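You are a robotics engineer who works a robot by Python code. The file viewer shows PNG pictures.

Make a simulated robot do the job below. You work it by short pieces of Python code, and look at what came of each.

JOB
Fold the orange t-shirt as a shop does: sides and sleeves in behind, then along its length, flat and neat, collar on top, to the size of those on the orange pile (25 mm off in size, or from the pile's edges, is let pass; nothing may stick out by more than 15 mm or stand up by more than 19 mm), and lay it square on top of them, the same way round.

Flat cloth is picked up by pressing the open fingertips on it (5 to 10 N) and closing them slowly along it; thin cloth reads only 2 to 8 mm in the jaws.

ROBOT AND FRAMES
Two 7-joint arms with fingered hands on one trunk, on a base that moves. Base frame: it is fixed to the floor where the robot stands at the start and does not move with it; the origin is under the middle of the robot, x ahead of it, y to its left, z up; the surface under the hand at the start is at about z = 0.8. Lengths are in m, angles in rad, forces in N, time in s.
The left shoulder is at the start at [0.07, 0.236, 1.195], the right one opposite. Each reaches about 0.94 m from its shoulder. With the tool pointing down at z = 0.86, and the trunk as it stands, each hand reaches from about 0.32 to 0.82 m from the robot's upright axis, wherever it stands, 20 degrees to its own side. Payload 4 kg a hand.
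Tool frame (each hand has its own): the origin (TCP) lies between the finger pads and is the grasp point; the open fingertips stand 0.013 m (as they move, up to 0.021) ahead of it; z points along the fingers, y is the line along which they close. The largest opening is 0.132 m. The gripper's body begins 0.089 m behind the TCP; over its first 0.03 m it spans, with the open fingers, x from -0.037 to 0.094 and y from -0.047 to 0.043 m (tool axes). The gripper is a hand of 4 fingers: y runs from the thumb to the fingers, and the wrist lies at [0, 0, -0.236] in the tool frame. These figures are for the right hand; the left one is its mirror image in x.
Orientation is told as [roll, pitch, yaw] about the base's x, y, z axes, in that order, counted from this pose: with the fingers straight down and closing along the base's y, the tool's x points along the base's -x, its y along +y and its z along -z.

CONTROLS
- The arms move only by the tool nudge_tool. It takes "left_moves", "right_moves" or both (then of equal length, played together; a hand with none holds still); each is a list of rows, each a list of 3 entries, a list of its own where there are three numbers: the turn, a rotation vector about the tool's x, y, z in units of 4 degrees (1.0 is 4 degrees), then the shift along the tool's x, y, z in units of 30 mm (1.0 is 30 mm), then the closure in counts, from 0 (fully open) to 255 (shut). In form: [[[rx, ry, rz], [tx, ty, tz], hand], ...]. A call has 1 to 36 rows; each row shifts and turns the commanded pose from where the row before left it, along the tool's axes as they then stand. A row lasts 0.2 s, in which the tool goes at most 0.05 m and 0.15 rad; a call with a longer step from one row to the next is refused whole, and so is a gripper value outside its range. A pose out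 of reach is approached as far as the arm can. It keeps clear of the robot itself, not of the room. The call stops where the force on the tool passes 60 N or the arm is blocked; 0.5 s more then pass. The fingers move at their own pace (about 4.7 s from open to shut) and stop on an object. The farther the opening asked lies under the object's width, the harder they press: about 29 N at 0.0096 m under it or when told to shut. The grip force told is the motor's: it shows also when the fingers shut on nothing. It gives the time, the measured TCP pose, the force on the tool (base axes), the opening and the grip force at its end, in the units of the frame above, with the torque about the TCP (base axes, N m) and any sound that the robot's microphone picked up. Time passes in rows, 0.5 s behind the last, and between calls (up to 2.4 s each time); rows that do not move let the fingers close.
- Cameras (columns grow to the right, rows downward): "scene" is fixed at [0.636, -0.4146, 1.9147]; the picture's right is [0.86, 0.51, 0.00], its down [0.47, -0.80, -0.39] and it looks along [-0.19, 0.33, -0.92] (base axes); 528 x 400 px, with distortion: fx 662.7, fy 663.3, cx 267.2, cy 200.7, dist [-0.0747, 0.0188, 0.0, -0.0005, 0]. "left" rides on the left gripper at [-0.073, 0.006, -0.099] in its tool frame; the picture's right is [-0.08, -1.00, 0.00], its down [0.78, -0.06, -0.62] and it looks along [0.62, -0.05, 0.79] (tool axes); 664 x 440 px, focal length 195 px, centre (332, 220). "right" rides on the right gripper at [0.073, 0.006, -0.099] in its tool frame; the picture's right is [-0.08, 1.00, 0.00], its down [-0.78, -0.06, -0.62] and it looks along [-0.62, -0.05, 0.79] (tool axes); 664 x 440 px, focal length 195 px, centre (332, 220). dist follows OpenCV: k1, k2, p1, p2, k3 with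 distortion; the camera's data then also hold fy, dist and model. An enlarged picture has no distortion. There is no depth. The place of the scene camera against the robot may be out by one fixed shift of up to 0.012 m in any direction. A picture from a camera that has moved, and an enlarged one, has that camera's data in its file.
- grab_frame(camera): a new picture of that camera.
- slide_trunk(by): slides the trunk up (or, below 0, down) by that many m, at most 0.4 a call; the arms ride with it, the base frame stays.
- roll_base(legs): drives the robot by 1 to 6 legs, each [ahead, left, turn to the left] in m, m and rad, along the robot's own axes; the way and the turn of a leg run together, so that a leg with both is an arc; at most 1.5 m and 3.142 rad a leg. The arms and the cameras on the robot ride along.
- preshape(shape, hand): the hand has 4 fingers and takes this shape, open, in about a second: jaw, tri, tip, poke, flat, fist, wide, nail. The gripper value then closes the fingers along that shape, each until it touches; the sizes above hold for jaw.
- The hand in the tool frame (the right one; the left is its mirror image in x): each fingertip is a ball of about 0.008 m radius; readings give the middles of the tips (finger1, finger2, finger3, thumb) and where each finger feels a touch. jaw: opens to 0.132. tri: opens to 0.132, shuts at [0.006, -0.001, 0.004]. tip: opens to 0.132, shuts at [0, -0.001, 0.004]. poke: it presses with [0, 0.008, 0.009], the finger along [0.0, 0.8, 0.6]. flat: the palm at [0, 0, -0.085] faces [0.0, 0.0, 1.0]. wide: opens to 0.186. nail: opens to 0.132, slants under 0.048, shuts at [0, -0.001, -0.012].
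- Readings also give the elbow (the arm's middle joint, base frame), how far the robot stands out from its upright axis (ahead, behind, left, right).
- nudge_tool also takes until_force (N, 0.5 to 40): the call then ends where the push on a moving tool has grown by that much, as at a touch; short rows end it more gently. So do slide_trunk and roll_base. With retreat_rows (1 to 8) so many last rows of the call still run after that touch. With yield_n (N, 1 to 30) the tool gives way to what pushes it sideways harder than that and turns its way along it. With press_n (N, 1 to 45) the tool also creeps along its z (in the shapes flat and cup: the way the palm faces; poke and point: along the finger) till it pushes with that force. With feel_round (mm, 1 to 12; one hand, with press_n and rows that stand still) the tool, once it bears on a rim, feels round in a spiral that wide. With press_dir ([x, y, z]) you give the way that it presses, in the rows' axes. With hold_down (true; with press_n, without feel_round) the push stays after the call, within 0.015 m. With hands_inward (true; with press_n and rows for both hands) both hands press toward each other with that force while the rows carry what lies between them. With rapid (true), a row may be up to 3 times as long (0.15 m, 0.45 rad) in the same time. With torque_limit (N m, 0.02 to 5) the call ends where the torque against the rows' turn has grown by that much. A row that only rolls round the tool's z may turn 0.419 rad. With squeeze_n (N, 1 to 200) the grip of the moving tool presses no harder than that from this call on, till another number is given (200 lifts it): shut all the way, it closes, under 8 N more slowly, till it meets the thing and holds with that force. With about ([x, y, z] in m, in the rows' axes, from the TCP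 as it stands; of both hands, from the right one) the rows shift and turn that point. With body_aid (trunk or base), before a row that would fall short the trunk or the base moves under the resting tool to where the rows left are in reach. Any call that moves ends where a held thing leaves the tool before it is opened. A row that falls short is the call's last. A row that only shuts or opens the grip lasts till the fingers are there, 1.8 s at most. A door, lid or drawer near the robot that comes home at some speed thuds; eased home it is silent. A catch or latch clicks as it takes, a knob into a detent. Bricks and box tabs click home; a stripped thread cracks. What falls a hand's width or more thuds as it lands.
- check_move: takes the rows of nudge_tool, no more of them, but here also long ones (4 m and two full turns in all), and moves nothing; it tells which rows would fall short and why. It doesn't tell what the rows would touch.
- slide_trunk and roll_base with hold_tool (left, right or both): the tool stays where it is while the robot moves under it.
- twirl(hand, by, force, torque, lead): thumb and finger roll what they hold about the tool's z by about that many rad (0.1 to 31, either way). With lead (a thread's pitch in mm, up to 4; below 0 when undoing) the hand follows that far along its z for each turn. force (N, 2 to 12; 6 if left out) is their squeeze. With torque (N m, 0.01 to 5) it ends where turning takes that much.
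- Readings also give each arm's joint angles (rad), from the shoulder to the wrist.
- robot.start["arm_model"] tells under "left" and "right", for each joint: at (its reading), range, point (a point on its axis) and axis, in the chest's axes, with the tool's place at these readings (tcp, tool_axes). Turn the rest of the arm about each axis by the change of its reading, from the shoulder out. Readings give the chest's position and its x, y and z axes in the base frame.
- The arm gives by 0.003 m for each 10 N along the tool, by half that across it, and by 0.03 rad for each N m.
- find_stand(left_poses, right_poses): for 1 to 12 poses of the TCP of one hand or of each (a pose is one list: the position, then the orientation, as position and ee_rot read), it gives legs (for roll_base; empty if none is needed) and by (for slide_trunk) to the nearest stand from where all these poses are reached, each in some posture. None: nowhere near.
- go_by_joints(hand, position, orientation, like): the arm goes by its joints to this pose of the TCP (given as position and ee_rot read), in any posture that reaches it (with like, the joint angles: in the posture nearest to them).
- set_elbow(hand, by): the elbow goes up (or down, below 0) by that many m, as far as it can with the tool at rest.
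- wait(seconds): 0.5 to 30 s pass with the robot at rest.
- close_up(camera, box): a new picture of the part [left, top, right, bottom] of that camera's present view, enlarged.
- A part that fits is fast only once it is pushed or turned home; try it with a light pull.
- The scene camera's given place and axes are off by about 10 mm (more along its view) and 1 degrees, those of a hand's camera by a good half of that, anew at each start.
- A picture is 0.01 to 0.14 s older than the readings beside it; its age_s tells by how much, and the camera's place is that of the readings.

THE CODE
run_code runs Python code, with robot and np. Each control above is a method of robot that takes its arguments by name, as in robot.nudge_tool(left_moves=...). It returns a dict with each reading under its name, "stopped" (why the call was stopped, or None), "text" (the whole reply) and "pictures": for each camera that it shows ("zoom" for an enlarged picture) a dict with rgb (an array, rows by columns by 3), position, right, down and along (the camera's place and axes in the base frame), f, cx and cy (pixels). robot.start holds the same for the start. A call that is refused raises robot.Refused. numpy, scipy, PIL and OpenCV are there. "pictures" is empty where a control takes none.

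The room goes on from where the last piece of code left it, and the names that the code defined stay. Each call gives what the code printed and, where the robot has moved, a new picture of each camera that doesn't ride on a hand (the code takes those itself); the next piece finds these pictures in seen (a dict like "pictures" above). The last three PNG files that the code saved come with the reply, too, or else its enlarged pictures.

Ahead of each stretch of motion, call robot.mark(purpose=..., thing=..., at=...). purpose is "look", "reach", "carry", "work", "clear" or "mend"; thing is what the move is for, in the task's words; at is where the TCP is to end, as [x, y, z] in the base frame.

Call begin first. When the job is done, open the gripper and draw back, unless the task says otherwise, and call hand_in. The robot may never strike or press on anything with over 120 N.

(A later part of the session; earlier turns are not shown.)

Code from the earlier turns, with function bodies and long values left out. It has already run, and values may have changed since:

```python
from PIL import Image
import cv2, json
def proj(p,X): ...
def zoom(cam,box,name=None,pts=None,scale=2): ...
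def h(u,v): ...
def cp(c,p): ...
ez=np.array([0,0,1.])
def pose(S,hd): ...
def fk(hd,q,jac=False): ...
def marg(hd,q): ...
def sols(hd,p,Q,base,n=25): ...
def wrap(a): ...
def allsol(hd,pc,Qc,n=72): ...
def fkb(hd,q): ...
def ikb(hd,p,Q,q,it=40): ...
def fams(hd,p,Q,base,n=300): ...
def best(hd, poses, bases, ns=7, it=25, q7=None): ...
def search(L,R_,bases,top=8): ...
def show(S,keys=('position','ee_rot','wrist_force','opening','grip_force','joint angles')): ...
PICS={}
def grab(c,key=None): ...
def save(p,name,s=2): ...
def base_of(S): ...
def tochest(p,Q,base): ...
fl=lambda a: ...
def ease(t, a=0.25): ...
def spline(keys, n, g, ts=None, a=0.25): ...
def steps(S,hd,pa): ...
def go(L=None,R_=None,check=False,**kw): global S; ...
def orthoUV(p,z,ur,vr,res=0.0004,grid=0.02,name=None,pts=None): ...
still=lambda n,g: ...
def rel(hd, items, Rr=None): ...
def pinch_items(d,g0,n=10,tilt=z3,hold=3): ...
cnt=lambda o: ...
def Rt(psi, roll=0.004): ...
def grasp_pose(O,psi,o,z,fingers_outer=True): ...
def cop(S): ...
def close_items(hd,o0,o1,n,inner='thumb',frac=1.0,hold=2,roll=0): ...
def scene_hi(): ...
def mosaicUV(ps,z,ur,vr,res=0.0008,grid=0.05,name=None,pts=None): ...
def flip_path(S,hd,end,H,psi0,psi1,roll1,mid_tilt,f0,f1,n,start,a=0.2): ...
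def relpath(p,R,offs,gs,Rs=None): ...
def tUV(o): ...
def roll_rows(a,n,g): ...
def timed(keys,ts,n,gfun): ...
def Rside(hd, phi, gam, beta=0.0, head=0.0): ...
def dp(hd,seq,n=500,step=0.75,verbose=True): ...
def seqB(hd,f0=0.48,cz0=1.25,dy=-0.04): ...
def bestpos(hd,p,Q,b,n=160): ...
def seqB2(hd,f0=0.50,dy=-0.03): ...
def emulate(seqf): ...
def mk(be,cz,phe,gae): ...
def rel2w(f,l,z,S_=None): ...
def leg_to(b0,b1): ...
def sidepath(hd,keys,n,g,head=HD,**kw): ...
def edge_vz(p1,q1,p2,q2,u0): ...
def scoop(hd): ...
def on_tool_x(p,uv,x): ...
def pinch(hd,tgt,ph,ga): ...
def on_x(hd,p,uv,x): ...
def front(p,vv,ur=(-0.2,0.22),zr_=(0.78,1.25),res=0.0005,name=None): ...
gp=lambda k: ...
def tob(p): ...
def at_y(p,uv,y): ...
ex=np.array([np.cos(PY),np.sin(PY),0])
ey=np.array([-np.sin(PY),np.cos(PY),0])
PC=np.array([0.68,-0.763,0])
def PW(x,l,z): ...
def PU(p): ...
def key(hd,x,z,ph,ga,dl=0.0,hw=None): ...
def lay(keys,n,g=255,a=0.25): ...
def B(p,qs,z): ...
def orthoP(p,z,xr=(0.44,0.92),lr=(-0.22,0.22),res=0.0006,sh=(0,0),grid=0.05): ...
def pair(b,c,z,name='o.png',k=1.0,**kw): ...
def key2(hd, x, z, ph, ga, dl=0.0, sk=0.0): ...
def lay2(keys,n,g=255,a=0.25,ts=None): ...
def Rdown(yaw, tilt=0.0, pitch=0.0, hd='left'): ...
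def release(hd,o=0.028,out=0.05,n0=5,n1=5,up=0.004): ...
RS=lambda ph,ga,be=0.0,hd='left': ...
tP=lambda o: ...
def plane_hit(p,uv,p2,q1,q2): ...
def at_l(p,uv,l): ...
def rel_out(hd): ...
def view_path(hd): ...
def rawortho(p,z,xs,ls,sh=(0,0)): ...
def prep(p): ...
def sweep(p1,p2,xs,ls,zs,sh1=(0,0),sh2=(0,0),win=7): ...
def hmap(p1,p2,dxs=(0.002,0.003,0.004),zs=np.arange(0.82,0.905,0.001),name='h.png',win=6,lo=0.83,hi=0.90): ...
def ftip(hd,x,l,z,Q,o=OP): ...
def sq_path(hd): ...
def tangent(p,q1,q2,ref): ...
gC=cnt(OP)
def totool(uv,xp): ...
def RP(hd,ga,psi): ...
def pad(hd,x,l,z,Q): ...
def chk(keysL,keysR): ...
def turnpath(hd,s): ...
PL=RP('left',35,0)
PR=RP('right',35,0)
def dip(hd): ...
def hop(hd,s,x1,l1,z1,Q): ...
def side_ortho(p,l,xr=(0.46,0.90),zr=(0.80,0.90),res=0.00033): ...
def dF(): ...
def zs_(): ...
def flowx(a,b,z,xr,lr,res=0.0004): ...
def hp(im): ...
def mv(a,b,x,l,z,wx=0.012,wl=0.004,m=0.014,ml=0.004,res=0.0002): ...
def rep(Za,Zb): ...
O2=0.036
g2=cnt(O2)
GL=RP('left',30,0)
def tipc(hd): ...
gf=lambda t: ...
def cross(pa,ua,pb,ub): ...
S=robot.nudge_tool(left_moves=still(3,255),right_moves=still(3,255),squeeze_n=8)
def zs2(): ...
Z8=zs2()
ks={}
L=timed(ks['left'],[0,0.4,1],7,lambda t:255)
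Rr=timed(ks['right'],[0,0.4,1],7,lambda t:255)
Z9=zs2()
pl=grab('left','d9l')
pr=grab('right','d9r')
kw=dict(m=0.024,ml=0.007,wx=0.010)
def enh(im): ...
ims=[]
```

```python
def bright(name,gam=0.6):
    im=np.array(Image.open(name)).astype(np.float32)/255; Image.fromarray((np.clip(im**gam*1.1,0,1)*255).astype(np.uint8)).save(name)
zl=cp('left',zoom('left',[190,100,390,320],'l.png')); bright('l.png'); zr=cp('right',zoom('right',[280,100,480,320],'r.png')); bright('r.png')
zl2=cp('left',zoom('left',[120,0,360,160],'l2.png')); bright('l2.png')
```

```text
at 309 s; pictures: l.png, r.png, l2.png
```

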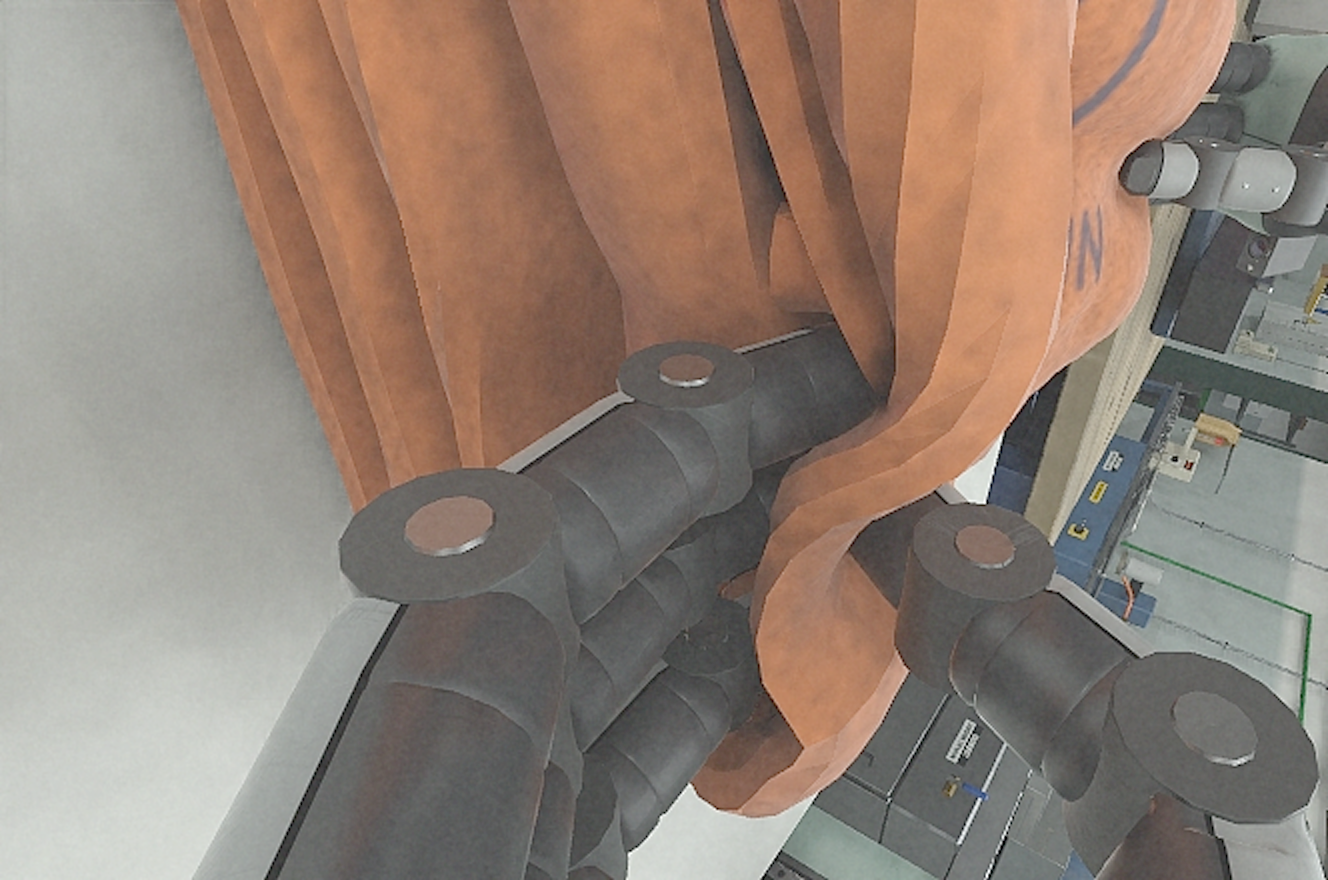

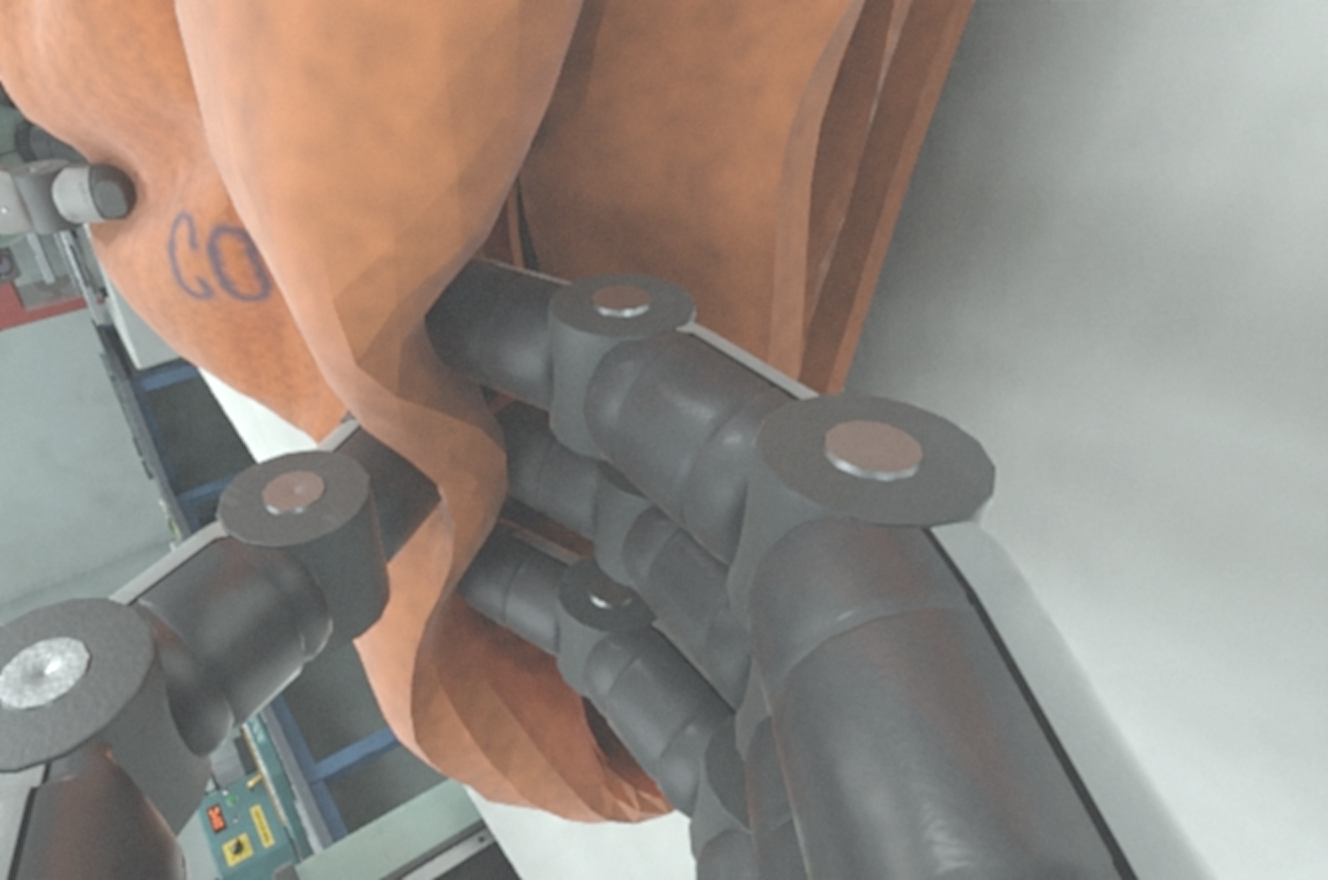

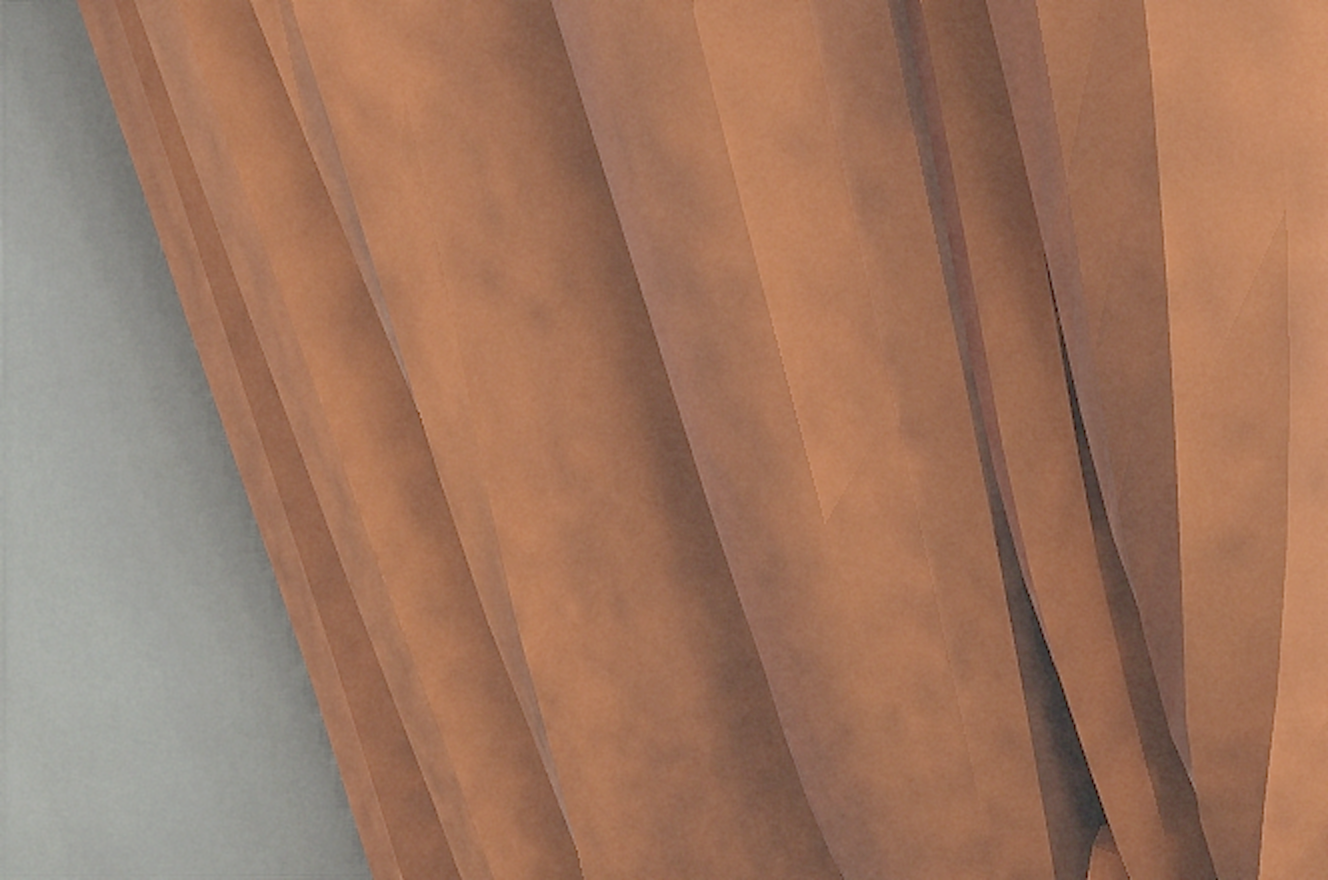

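```python
def O_(p,xr,lr,z,res=0.0002):
    xx=np.arange(xr[1],xr[0],-res); ll=np.arange(lr[1],lr[0],-res); L_,X_=np.meshgrid(ll,xx)
    uv,_=proj(p,PC+(X_[...,None]-0.68)*ex+L_[...,None]*ey+z*ez)
    H,W_=p['rgb'].shape[:2]; ok=(uv[...,0]>0)&(uv[...,0]<W_-1)&(uv[...,1]>0)&(uv[...,1]<H-1)
    im=cv2.remap(np.ascontiguousarray(p['rgb']),uv[...,0].astype(np.float32),uv[...,1].astype(np.float32),cv2.INTER_CUBIC,borderMode=cv2.BORDER_REPLICATE)
    g=np.log(im[...,0].astype(np.float32)+im[...,1]+10); g=cv2.GaussianBlur(g,(0,0),1.8)
    g=g-cv2.GaussianBlur(g,(1,61),sigmaX=0.1,sigmaY=9); return np.where(ok,np.clip(g,-0.04,0.04),0).astype(np.float32)
def mv2(a,b,x,l,za,zb,wx=0.008,wl=0.005,mx=(-0.026,0.008),ml=0.012,res=0.0002):
    T=O_(a,(x-wx,x+wx),(l-wl,l+wl),za); I=O_(b,(x-wx+mx[0],x+wx+mx[1]),(l-wl-ml,l+wl+ml),zb)
    C=np.nan_to_num(cv2.matchTemplate(I+np.random.randn(*I.shape).astype(np.float32)*1e-3,T,cv2.TM_CCOEFF_NORMED)); out=[]
    for _ in range(2):
        i,j=np.unravel_index(C.argmax(),C.shape); out.append((round(float(mx[1]-i*res)*1000,1),round(float(ml-j*res)*1000,1),round(float(C.max()),2))); C[max(0,i-12):i+12,max(0,j-12):j+12]=-1
    return out
for x in(0.645,0.655,0.665): print('lower R',x,mv2(Z8['r'],Z9['r'],x,-0.128,0.843,0.846))
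for x in(0.645,0.655,0.665): print('top R',x,mv2(Z8['r'],Z9['r'],x,-0.118,0.872,0.880))
for x in(0.645,0.655,0.665): print('D left',x,mv2(Z8['l'],Z9['l'],x,0.114,0.840,0.847))
for x in(0.645,0.655,0.665): print('top L',x,mv2(Z8['l'],Z9['l'],x,0.118,0.885,0.893,wl=0.003))
```

```text
lower R 0.645 [(-3.2, -6.0, 0.47), (-23.4, 7.8, 0.44)]
lower R 0.655 [(-19.4, -11.8, 0.43), (-19.0, -1.4, 0.39)]
lower R 0.665 [(-17.8, 7.4, 0.52), (-3.6, -4.6, 0.51)]
top R 0.645 [(-26.0, 9.0, 0.52), (-6.4, -8.0, 0.44)]
top R 0.655 [(-17.2, -4.2, 0.79), (-17.0, -6.6, 0.64)]
top R 0.665 [(-17.4, -4.2, 0.94), (-17.6, -1.6, 0.85)]
D left 0.645 [(-12.2, -6.0, 0.73), (-4.8, -3.2, 0.54)]
D left 0.655 [(-12.0, -5.8, 0.85), (-11.0, -3.2, 0.53)]
D left 0.665 [(-11.8, -4.8, 0.73), (3.4, 2.4, 0.53)]
top L 0.645 [(-19.0, -3.2, 0.52), (-18.0, 3.8, 0.42)]
top L 0.655 [(-18.2, -3.4, 0.81), (-18.0, -5.8, 0.57)]
top L 0.665 [(-18.2, -3.4, 0.87), (-17.8, -5.8, 0.7)]
at 309 s; pictures: none, as the robot has not moved
```

```python
z7=PICS['d7zl']
for nm,u in(('A',(320,100)),('B',(368,100)),('C',(418,100)),('D',(472,100)),('E',(597,100))): print(nm,at_l(z7,h(*u),0.141),at_l(z7,h(*u),0.13))
for nm,u in(('A',(355,300)),('B',(408,300)),('C',(452,300)),('D',(472,300))): print(nm,at_l(z7,h(*u),0.141))
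a=gp('d9l'); print(PU(a['position']))
for nm,u in(('A',(310,100)),('B',(335,100)),('C',(385,100)),('D',(468,100)),('D',(560,345))): print('now',nm,at_l(a,h(*u),0.141),at_l(a,h(*u),0.125))
print('L corner',at_l(gp('d7l'),h(610,554),0.125),at_l(a,h(622,607),0.125))
print('R corner',at_l(gp('d7r'),h(742,573),-0.135),at_l(gp('d9r'),h(735,610),-0.135))
```

```text
A [0.6473 0.141  0.8059] [0.6424 0.13   0.7892]
B [0.6493 0.141  0.8166] [0.6446 0.13   0.8013]
C [0.6511 0.141  0.8268] [0.6467 0.13   0.8129]
D [0.6529 0.141  0.8371] [0.6487 0.13   0.8244]
E [0.6567 0.141  0.8578] [0.6529 0.13   0.8479]
A [0.6154 0.141  0.8017]
B [0.6194 0.141  0.8155]
C [0.6225 0.141  0.8259]
D [0.6238 0.141  0.8304]
[0.6604 0.1893 0.9193]
now A [0.661  0.141  0.8161] [0.6612 0.125  0.782 ]
now B [0.6612 0.141  0.8245] [0.6615 0.125  0.7931]
now C [0.6617 0.141  0.8392] [0.6622 0.125  0.8127]
now D [0.6623 0.141  0.8589] [0.663  0.125  0.8389]
now D [0.6294 0.141  0.8715] [0.6192 0.125  0.8557]
L corner [0.508 0.125 0.855] [0.5169 0.125  0.8739]
R corner [ 0.4828 -0.135   0.8506] [ 0.4884 -0.135   0.8574]
at 309 s; pictures: none, as the robot has not moved
```

```python
p,Q=pose(S,'left')
ks=[(p,Q),(p+0.013*ex+0.003*ey,Q),(p+0.018*ex+0.008*ey-0.008*ez,Q)]
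L=timed(ks,[0,0.6,1],6,lambda t:255)+[(ks[-1][0],Q,g2)]*2
robot.mark(purpose='mend',thing='orange pile',at=fl(L[-1][0]))
go(L,None); print(tipc('left'))
pl=grab('left','e1l'); save(pl,'l2.png')
zl=cp('left',zoom('left',[190,90,410,300],'l.png')); bright('l.png')
```

```text
t 311.3 stopped None base [0.1778, -0.7648, 0.012] chest [0.1836, -0.7615, 1.3455]
  left uv [ 0.0595 -0.6465  0.8707] {'position': [0.597, -0.6479, 0.8707], 'ee_rot': [-1.046, -0.002, 0.014], 'wrist_force': [0.1, -0.1, -0.1], 'opening': 0.0357, 'grip_force': 0.0, 'joint angles': [1.22, 0.977, -2.142, 1.751, -0.061, 0.487, -2.393]}
  right uv [ 0.0554 -0.8818  0.8744] {'position': [0.5861, -0.883, 0.8744], 'ee_rot': [-1.043, 0.0, -3.128], 'wrist_force': [1.4, 1.3, 0.1], 'opening': 0.0, 'grip_force': 7.2, 'joint angles': [1.21, 1.037, -2.124, 1.782, -0.101, 0.503, -2.436]}
  extra {'left_mean force': [-0.04, -0.07, -0.04], 'right_mean force': [1.4, 1.03, 0.1], "left joints allow a turn about the tool's z of": [0.698, -5.76]}
[[0.6214 0.1245 0.8472]
 [0.5985 0.1251 0.8459]
 [0.5763 0.1245 0.8464]
 [0.5991 0.0986 0.8932]]
at 313 s; pictures: scene, l2.png, l.png
```

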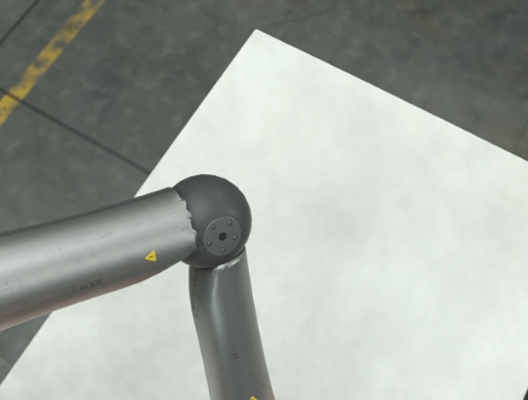

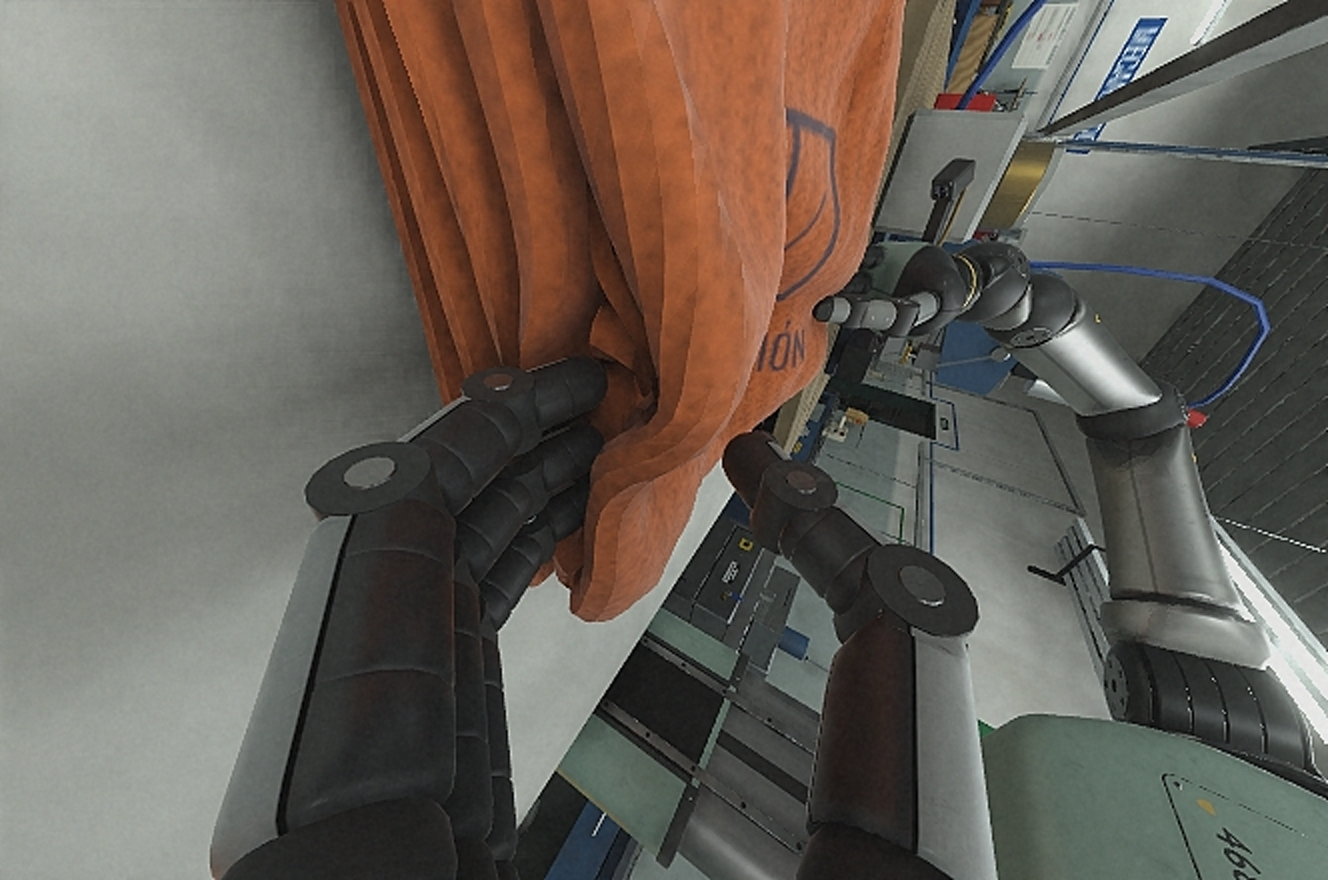

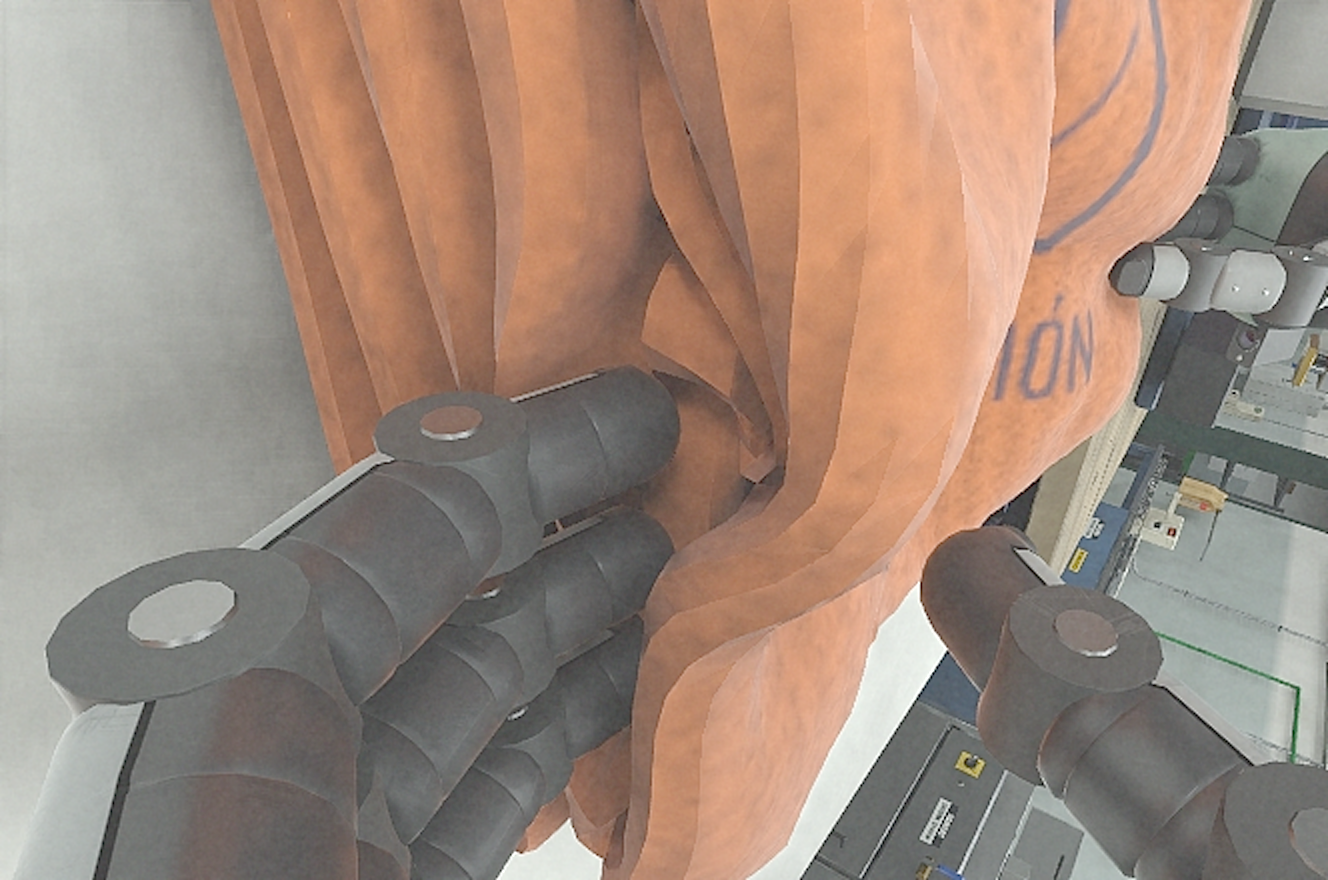

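```python
kl=[pose(S,'left'),ftip('left',0.597,0.134,0.8445,GL,O2),ftip('left',0.593,0.135,0.858,GL,O2),ftip('left',0.592,0.129,0.862,GL,O2)]
L=timed(kl,[0,0.36,0.72,1],7,lambda t:g2)
robot.mark(purpose='mend',thing='orange t-shirt',at=fl(L[-1][0]))
go(L,None); print(tipc('left'))
zl=cp('left',zoom('left',[190,90,410,300],'l.png')); bright('l.png')
```

```text
t 315.9 stopped None base [0.1778, -0.7648, 0.012] chest [0.1836, -0.7615, 1.3455]
  left uv [ 0.053  -0.6424  0.8866] {'position': [0.5907, -0.6437, 0.8866], 'ee_rot': [-1.046, -0.002, 0.014], 'wrist_force': [0.3, 0.0, -0.5], 'opening': 0.036, 'grip_force': 0.1, 'joint angles': [1.25, 1.021, -2.14, 1.808, -0.091, 0.475, -2.396]}
  right uv [ 0.0554 -0.8818  0.8744] {'position': [0.5861, -0.883, 0.8744], 'ee_rot': [-1.043, 0.0, -3.128], 'wrist_force': [1.4, 0.9, 0.3], 'opening': 0.0, 'grip_force': 8.3, 'joint angles': [1.21, 1.037, -2.124, 1.782, -0.101, 0.503, -2.436]}
  extra {"left joints allow a turn about the tool's z of": [0.698, -5.585]}
[[0.6157 0.1291 0.8616]
 [0.5923 0.1294 0.8618]
 [0.5701 0.1288 0.8623]
 [0.5928 0.1029 0.9091]]
at 317 s; pictures: scene, l.png
```

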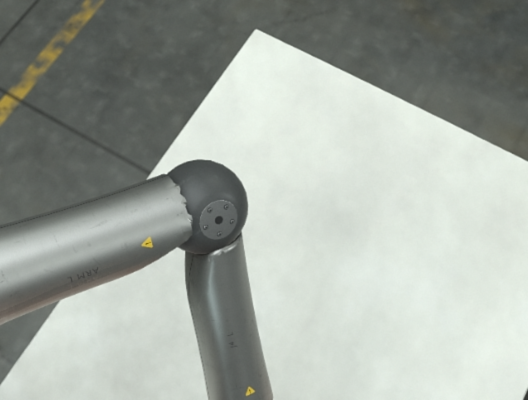

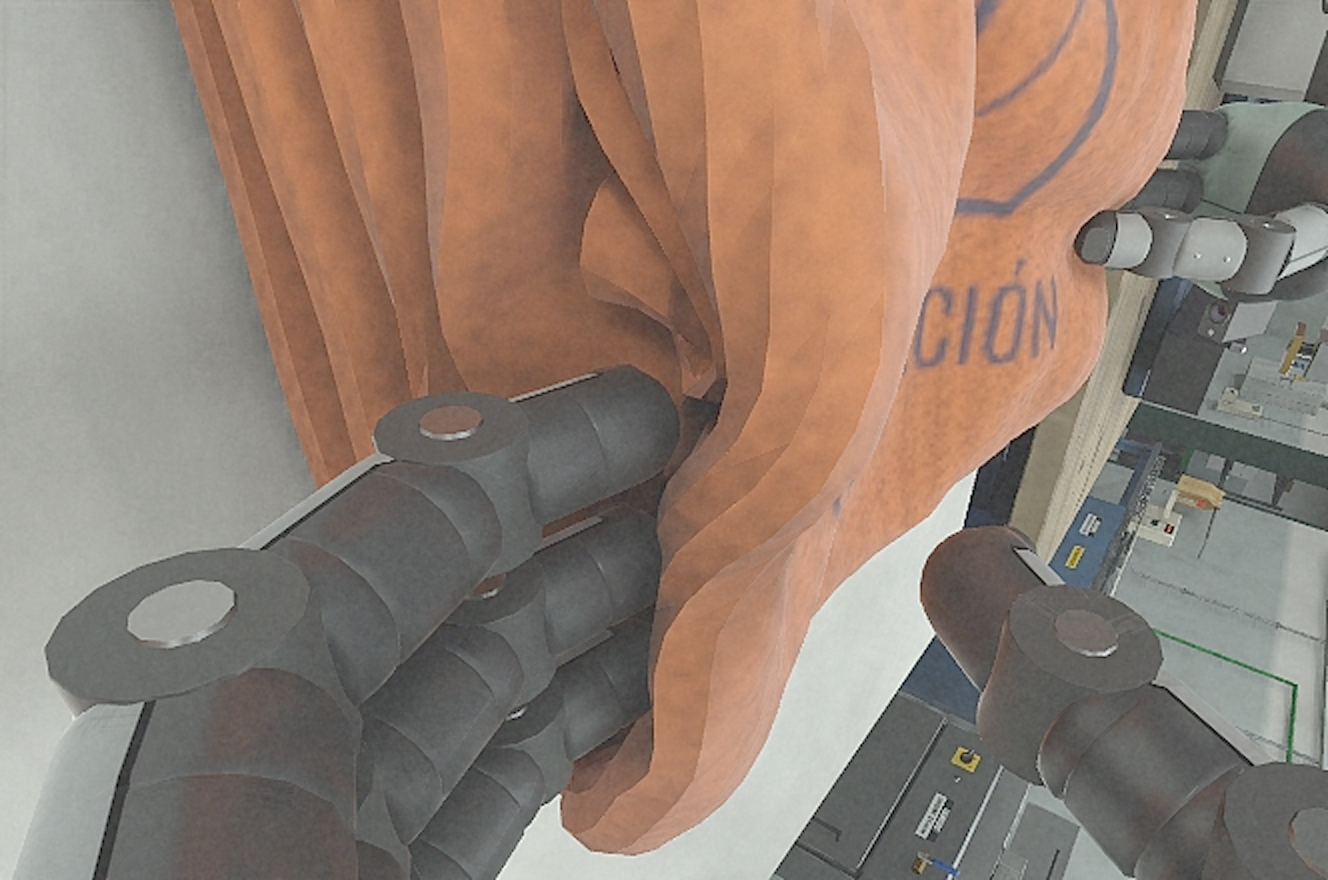

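```python
p,Q=pose(S,'left')
L=[(p-0.003*ez,Q,255),(p-0.006*ez,Q,255),(p-0.006*ez,Q,255),(p-0.006*ez,Q,255)]
robot.mark(purpose='work',thing='orange t-shirt',at=fl(p-0.006*ez))
go(L,None); print(tipc('left'))
Z10=zs2()
for x in(0.655,0.665): print('top L since first grip',x,mv2(Z8['l'],Z10['l'],x,0.118,0.885,0.890,wl=0.003,mx=(-0.015,0.010)))
for x in(0.655,0.665): print('D since first grip',x,mv2(Z8['l'],Z10['l'],x,0.116,0.840,0.840,mx=(-0.015,0.010)))
zl=cp('left',zoom('left',[190,90,410,300],'l.png')); bright('l.png')
```

```text
t 317.9 stopped None base [0.1778, -0.7648, 0.012] chest [0.1836, -0.7615, 1.3455]
  left uv [ 0.0522 -0.6424  0.8804] {'position': [0.5899, -0.6436, 0.8804], 'ee_rot': [-1.046, -0.002, 0.014], 'wrist_force': [0.0, -0.1, -0.2], 'opening': 0.0096, 'grip_force': 0.1, 'joint angles': [1.236, 1.012, -2.142, 1.792, -0.082, 0.478, -2.402]}
  right uv [ 0.0554 -0.8818  0.8744] {'position': [0.5861, -0.883, 0.8744], 'ee_rot': [-1.044, 0.0, -3.129], 'wrist_force': [1.4, 1.1, 0.0], 'opening': 0.0, 'grip_force': 8.0, 'joint angles': [1.21, 1.037, -2.124, 1.782, -0.101, 0.503, -2.436]}
  extra {'left_mean force': [-0.05, -0.02, -0.2], 'right_mean force': [1.37, 1.05, 0.07], "left joints allow a turn about the tool's z of": [0.698, -5.76]}
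[[0.6143 0.1233 0.8644]
 [0.5909 0.1228 0.8668]
 [0.5687 0.121  0.867 ]
 [0.5911 0.1102 0.8911]]
top L since first grip 0.655 [(6.2, 8.8, 0.44), (6.4, 11.4, 0.4)]
top L since first grip 0.665 [(6.0, 8.6, 0.5), (-11.2, 0.6, 0.44)]
D since first grip 0.655 [(-6.8, 9.4, 0.67), (-1.2, 8.4, 0.5)]
D since first grip 0.665 [(-8.4, 5.2, 0.48), (-13.6, 10.4, 0.47)]
at 320 s; pictures: scene, l.png
```

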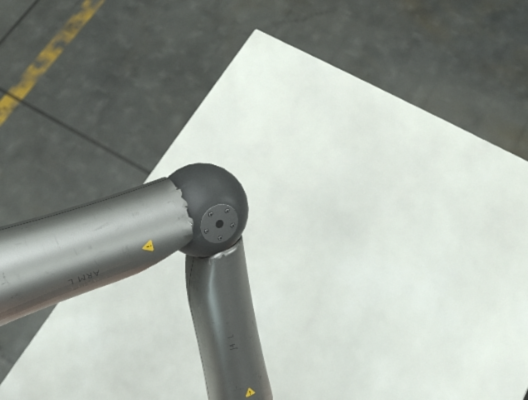

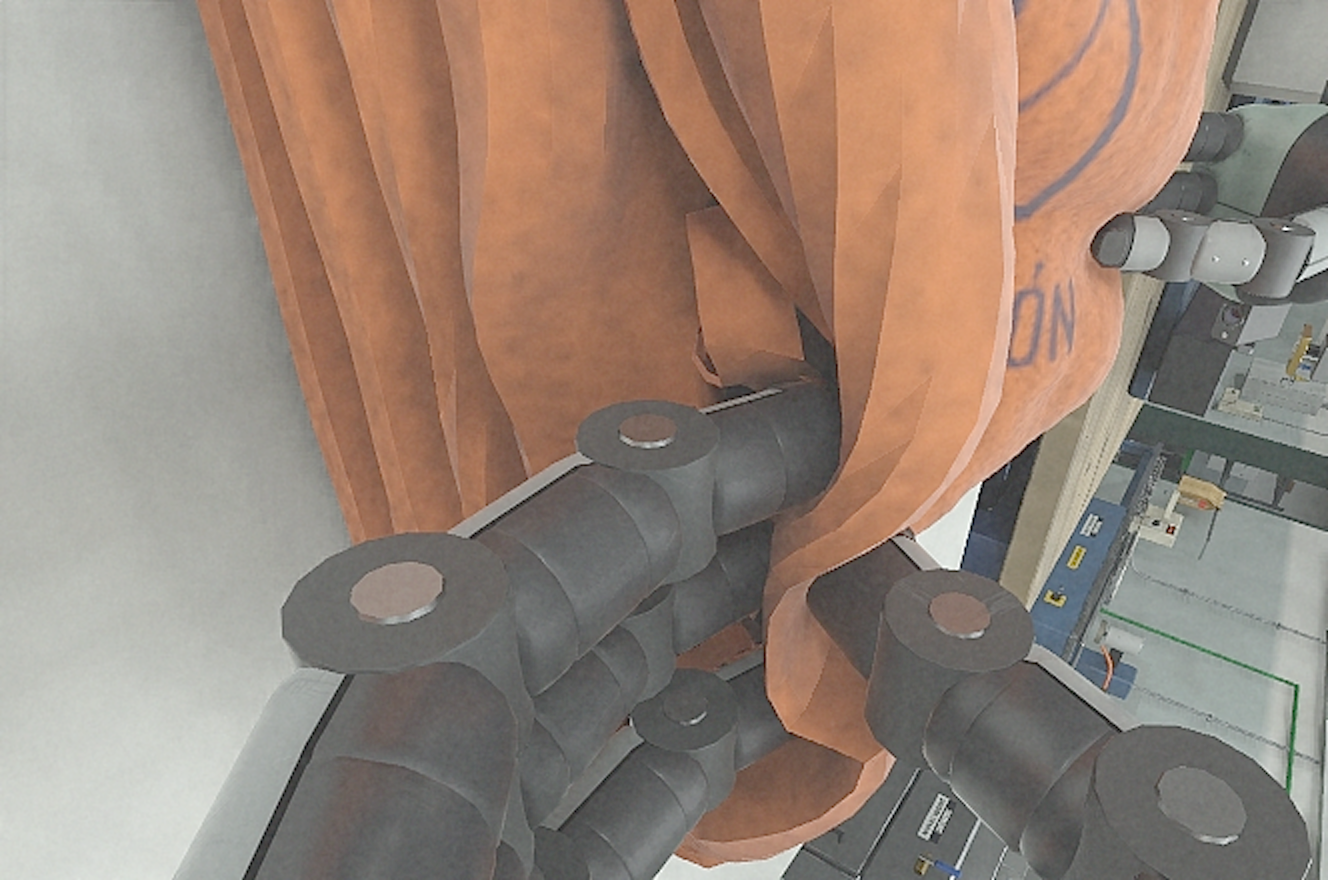

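```python
zr=cp('right',zoom('right',[220,0,490,180]))
S=robot.wait(seconds=0.5) if False else S
a=cv2.resize(Z9['r']['rgb'][250:440,0:240],None,fx=2.7,fy=2.7,interpolation=cv2.INTER_CUBIC); b=cv2.resize(zr['rgb'][250:440,0:240],None,fx=2.7,fy=2.7,interpolation=cv2.INTER_CUBIC)
Image.fromarray(np.hstack([a,b])).save('o.png'); PICS['z10r']=zr
zl=cp('left',zoom('left',[190,90,410,300],'l.png')); bright('l.png')
```

```text
at 320 s; pictures: o.png, l.png
```

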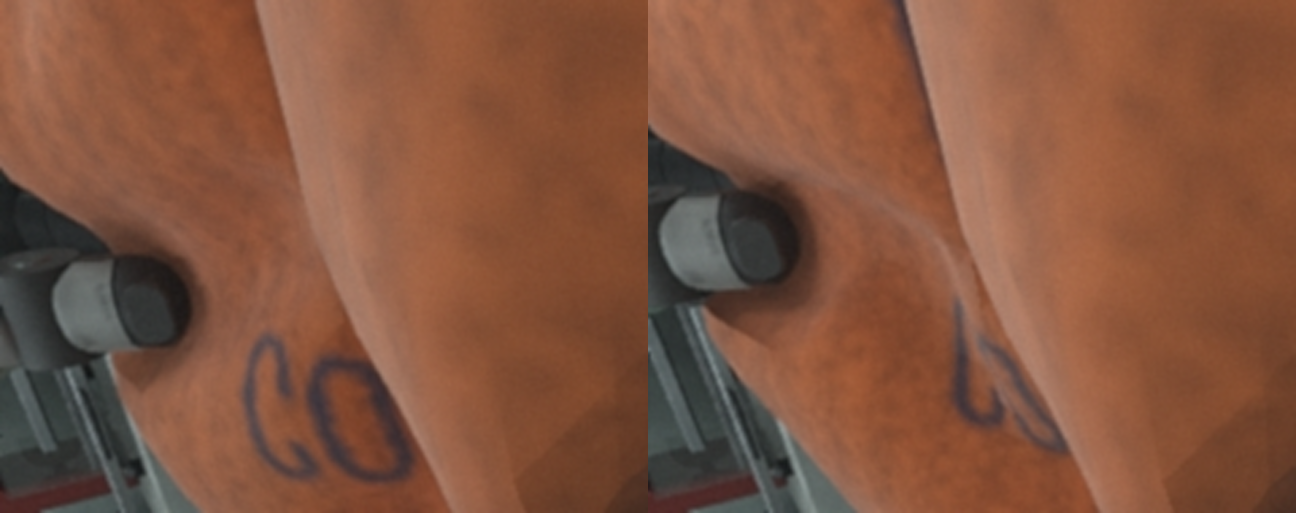

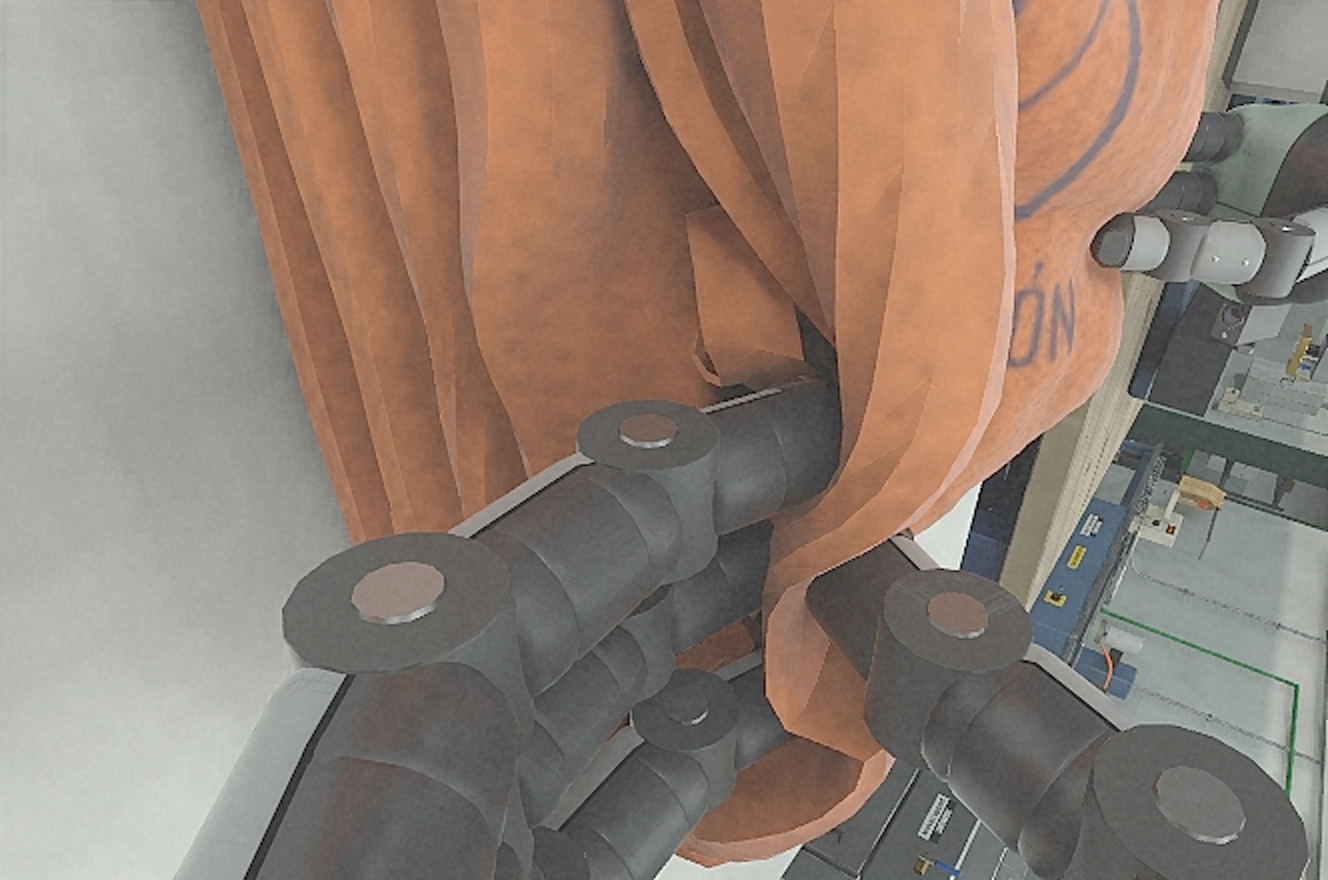

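```python
Z10=zs2()
p,Q=pose(S,'left')
L=spline([(p,Q),(p-0.013*ex-0.003*ey,Q)],5,255)
robot.mark(purpose='work',thing='orange t-shirt',at=fl(L[-1][0]))
go(L,None); print(tipc('left'))
Z11=zs2()
for x in(0.645,0.655,0.665): print('top L',x,mv2(Z10['l'],Z11['l'],x,0.124,0.888,0.888,wl=0.003,mx=(-0.02,0.006),ml=0.007))
for x in(0.635,0.645,0.655): print('D',x,mv2(Z10['l'],Z11['l'],x,0.128,0.842,0.842,mx=(-0.02,0.006),ml=0.007))
a=cv2.resize(Z9['r']['rgb'][250:440,0:240],None,fx=2.7,fy=2.7,interpolation=cv2.INTER_CUBIC); b=cv2.resize(Z11['r']['rgb'][250:440,0:240],None,fx=2.7,fy=2.7,interpolation=cv2.INTER_CUBIC)
Image.fromarray(np.hstack([a,b])).save('o.png')
zl=cp('left',zoom('left',[190,90,410,330],'l.png')); bright('l.png')
```

```text
t 321.3 stopped None base [0.1778, -0.7648, 0.012] chest [0.1836, -0.7615, 1.3455]
  left uv [ 0.0398 -0.646   0.8811] {'position': [0.5774, -0.6469, 0.8811], 'ee_rot': [-1.046, 0.0, 0.014], 'wrist_force': [0.3, -0.1, -0.2], 'opening': 0.0, 'grip_force': 8.0, 'joint angles': [1.227, 1.028, -2.147, 1.831, -0.079, 0.45, -2.416]}
  right uv [ 0.0554 -0.8819  0.8744] {'position': [0.5861, -0.8831, 0.8744], 'ee_rot': [-1.044, 0.0, -3.129], 'wrist_force': [1.5, 1.1, 0.0], 'opening': 0.0, 'grip_force': 8.0, 'joint angles': [1.21, 1.037, -2.124, 1.782, -0.101, 0.503, -2.436]}
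  extra {"left joints allow a turn about the tool's z of": [0.698, -5.585]}
[[0.6022 0.1148 0.8773]
 [0.5787 0.1162 0.8695]
 [0.556  0.1131 0.881 ]
 [0.5793 0.1082 0.8876]]
top L 0.645 [(-11.4, -1.2, 0.83), (2.8, 3.2, 0.69)]
top L 0.655 [(-11.4, -1.6, 0.87), (-11.4, -4.0, 0.59)]
top L 0.665 [(-11.6, -3.6, 0.77), (-19.2, -0.8, 0.61)]
D 0.635 [(0.4, 0.0, 0.65), (-4.4, 2.0, 0.61)]
D 0.645 [(0.8, 0.0, 0.79), (-3.6, -6.6, 0.44)]
D 0.655 [(0.8, 0.0, 0.79), (-11.2, 0.4, 0.4)]
at 322 s; pictures: scene, o.png, l.png
```

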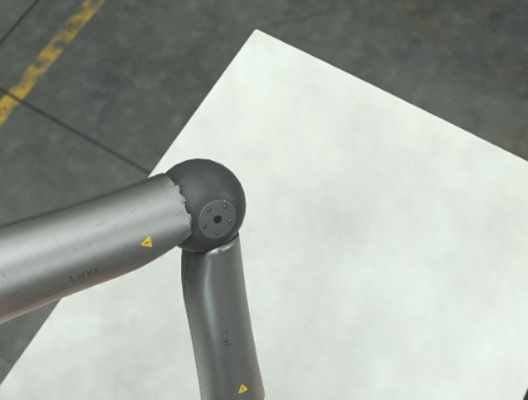

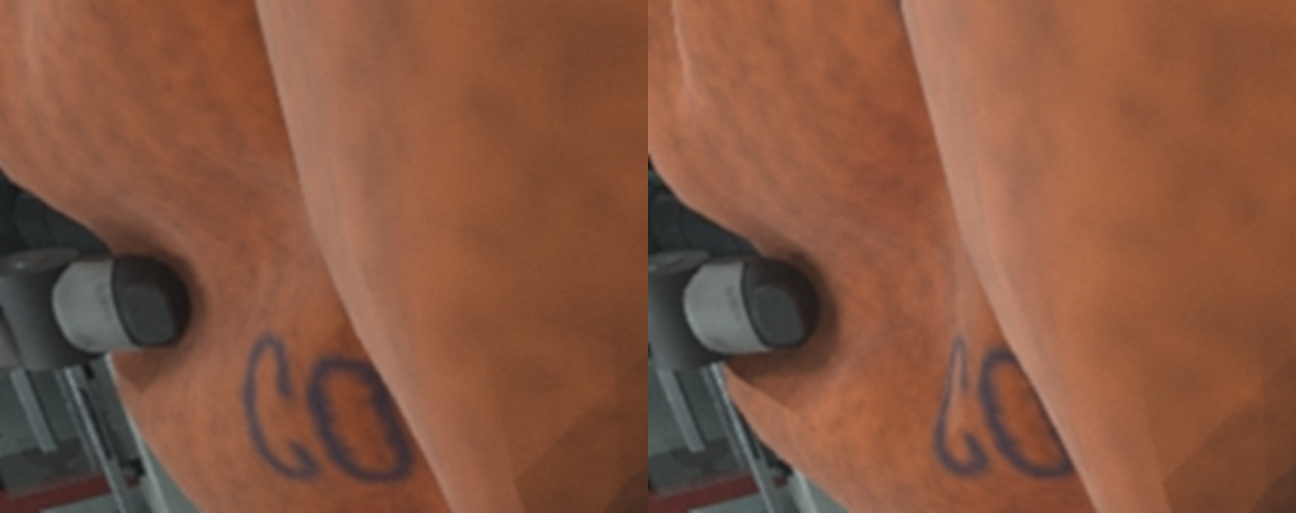

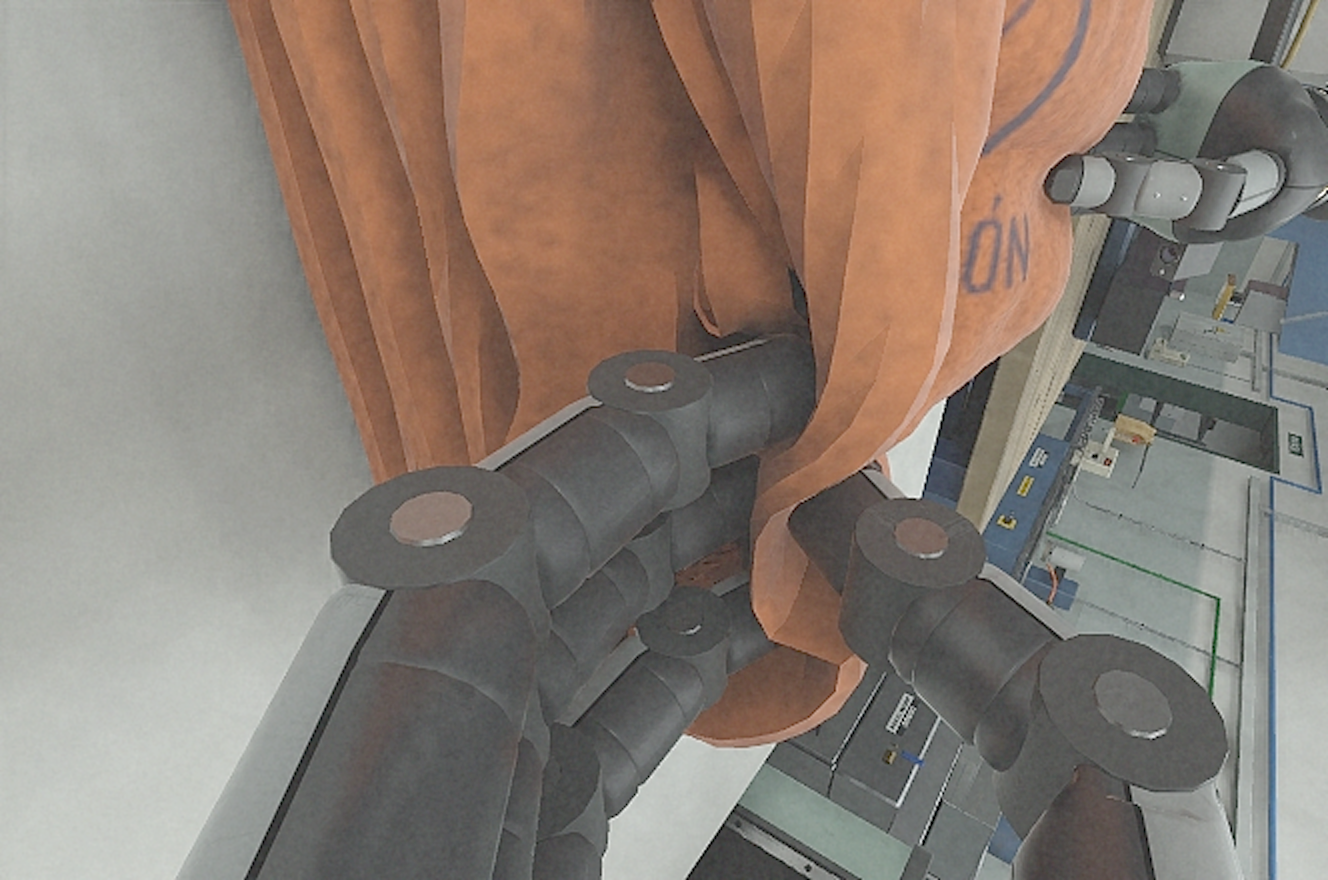

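```python
O3=0.026; g3=cnt(O3)
paths={}
for hd,s,Qp,dz in(('left',1,PL,-0.004),('right',-1,PR,0.0)):
    p,Q=pose(S,hd); p1=p+dz*ez
    pa=[(p1,Q,g3),(p1,Q,g3)]
    ks=[(p1,Q),(p1+s*0.034*ey,Q),(p1+s*0.046*ey+0.022*ez+0.02*ex,Q),pad(hd,0.70,s*0.135,0.915,Qp),pad(hd,0.755,s*0.118,0.905,Qp)]
    paths[hd]=(pa,ks)
robot.mark(purpose='clear',thing='orange t-shirt',at=fl(paths['right'][1][2][0]))
go([paths['left'][0][0]],[paths['right'][0][0]])
S=robot.nudge_tool(left_moves=still(1,g3),right_moves=still(1,g3)) if min(S['left_opening'],S['right_opening'])<0.015 else S
print(S['left_opening'],S['right_opening'])
gf=lambda t:int(round(g3+(gC-g3)*np.clip((t-0.5)/0.3,0,1)))
L=timed([pose(S,'left')]+paths['left'][1][1:],[0,0.28,0.44,0.78,1],15,gf); Rr=timed([pose(S,'right')]+paths['right'][1][1:],[0,0.28,0.44,0.78,1],15,gf)
robot.mark(purpose='reach',thing='orange t-shirt',at=fl(Rr[-1][0]))
go(L,Rr)
pl=grab('left','e2l'); pr=grab('right','e2r'); save(pl,'l.png'); save(pr,'r.png')
```

```text
t 322.8 stopped None base [0.1778, -0.7648, 0.012] chest [0.1836, -0.7615, 1.3455]
  left uv [ 0.0398 -0.6467  0.8765] {'position': [0.5773, -0.6476, 0.8765], 'ee_rot': [-1.046, 0.0, 0.014], 'wrist_force': [-0.2, 0.0, -0.2], 'opening': 0.011, 'grip_force': 0.0, 'joint angles': [1.216, 1.019, -2.145, 1.817, -0.072, 0.454, -2.417]}
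  right uv [ 0.0554 -0.8818  0.8744] {'position': [0.5861, -0.883, 0.8744], 'ee_rot': [-1.044, 0.0, -3.128], 'wrist_force': [1.1, 1.0, 0.1], 'opening': 0.0119, 'grip_force': 0.0, 'joint angles': [1.21, 1.037, -2.124, 1.782, -0.101, 0.503, -2.436]}
  extra {"left joints allow a turn about the tool's z of": [0.698, -5.585], "right joints allow a turn about the tool's z of": [5.76, -0.698]}
0.0261 0.0261
t 327.1 stopped None base [0.1778, -0.7648, 0.012] chest [0.1858, -0.7613, 1.3451]
  left uv [ 0.2168 -0.6655  0.9232] {'position': [0.7537, -0.6715, 0.9232], 'ee_rot': [-0.962, 0.005, 0.007], 'wrist_force': [0.1, -0.2, -0.3], 'opening': 0.0116, 'grip_force': 0.0, 'joint angles': [1.381, 0.724, -2.028, 1.405, -0.257, 0.644, -2.213]}
  right uv [ 0.2254 -0.8466  0.9235] {'position': [0.7571, -0.8528, 0.9235], 'ee_rot': [-0.962, 0.002, -3.133], 'wrist_force': [0.8, 0.7, 0.2], 'opening': 0.0136, 'grip_force': 0.1, 'joint angles': [1.36, 0.752, -1.986, 1.398, -0.3, 0.656, -2.257]}
  extra {"left joints allow a turn about the tool's z of": [1.047, -5.934], "right joints allow a turn about the tool's z of": [5.934, -1.047]}
at 327 s; pictures: scene, l.png, r.png
```

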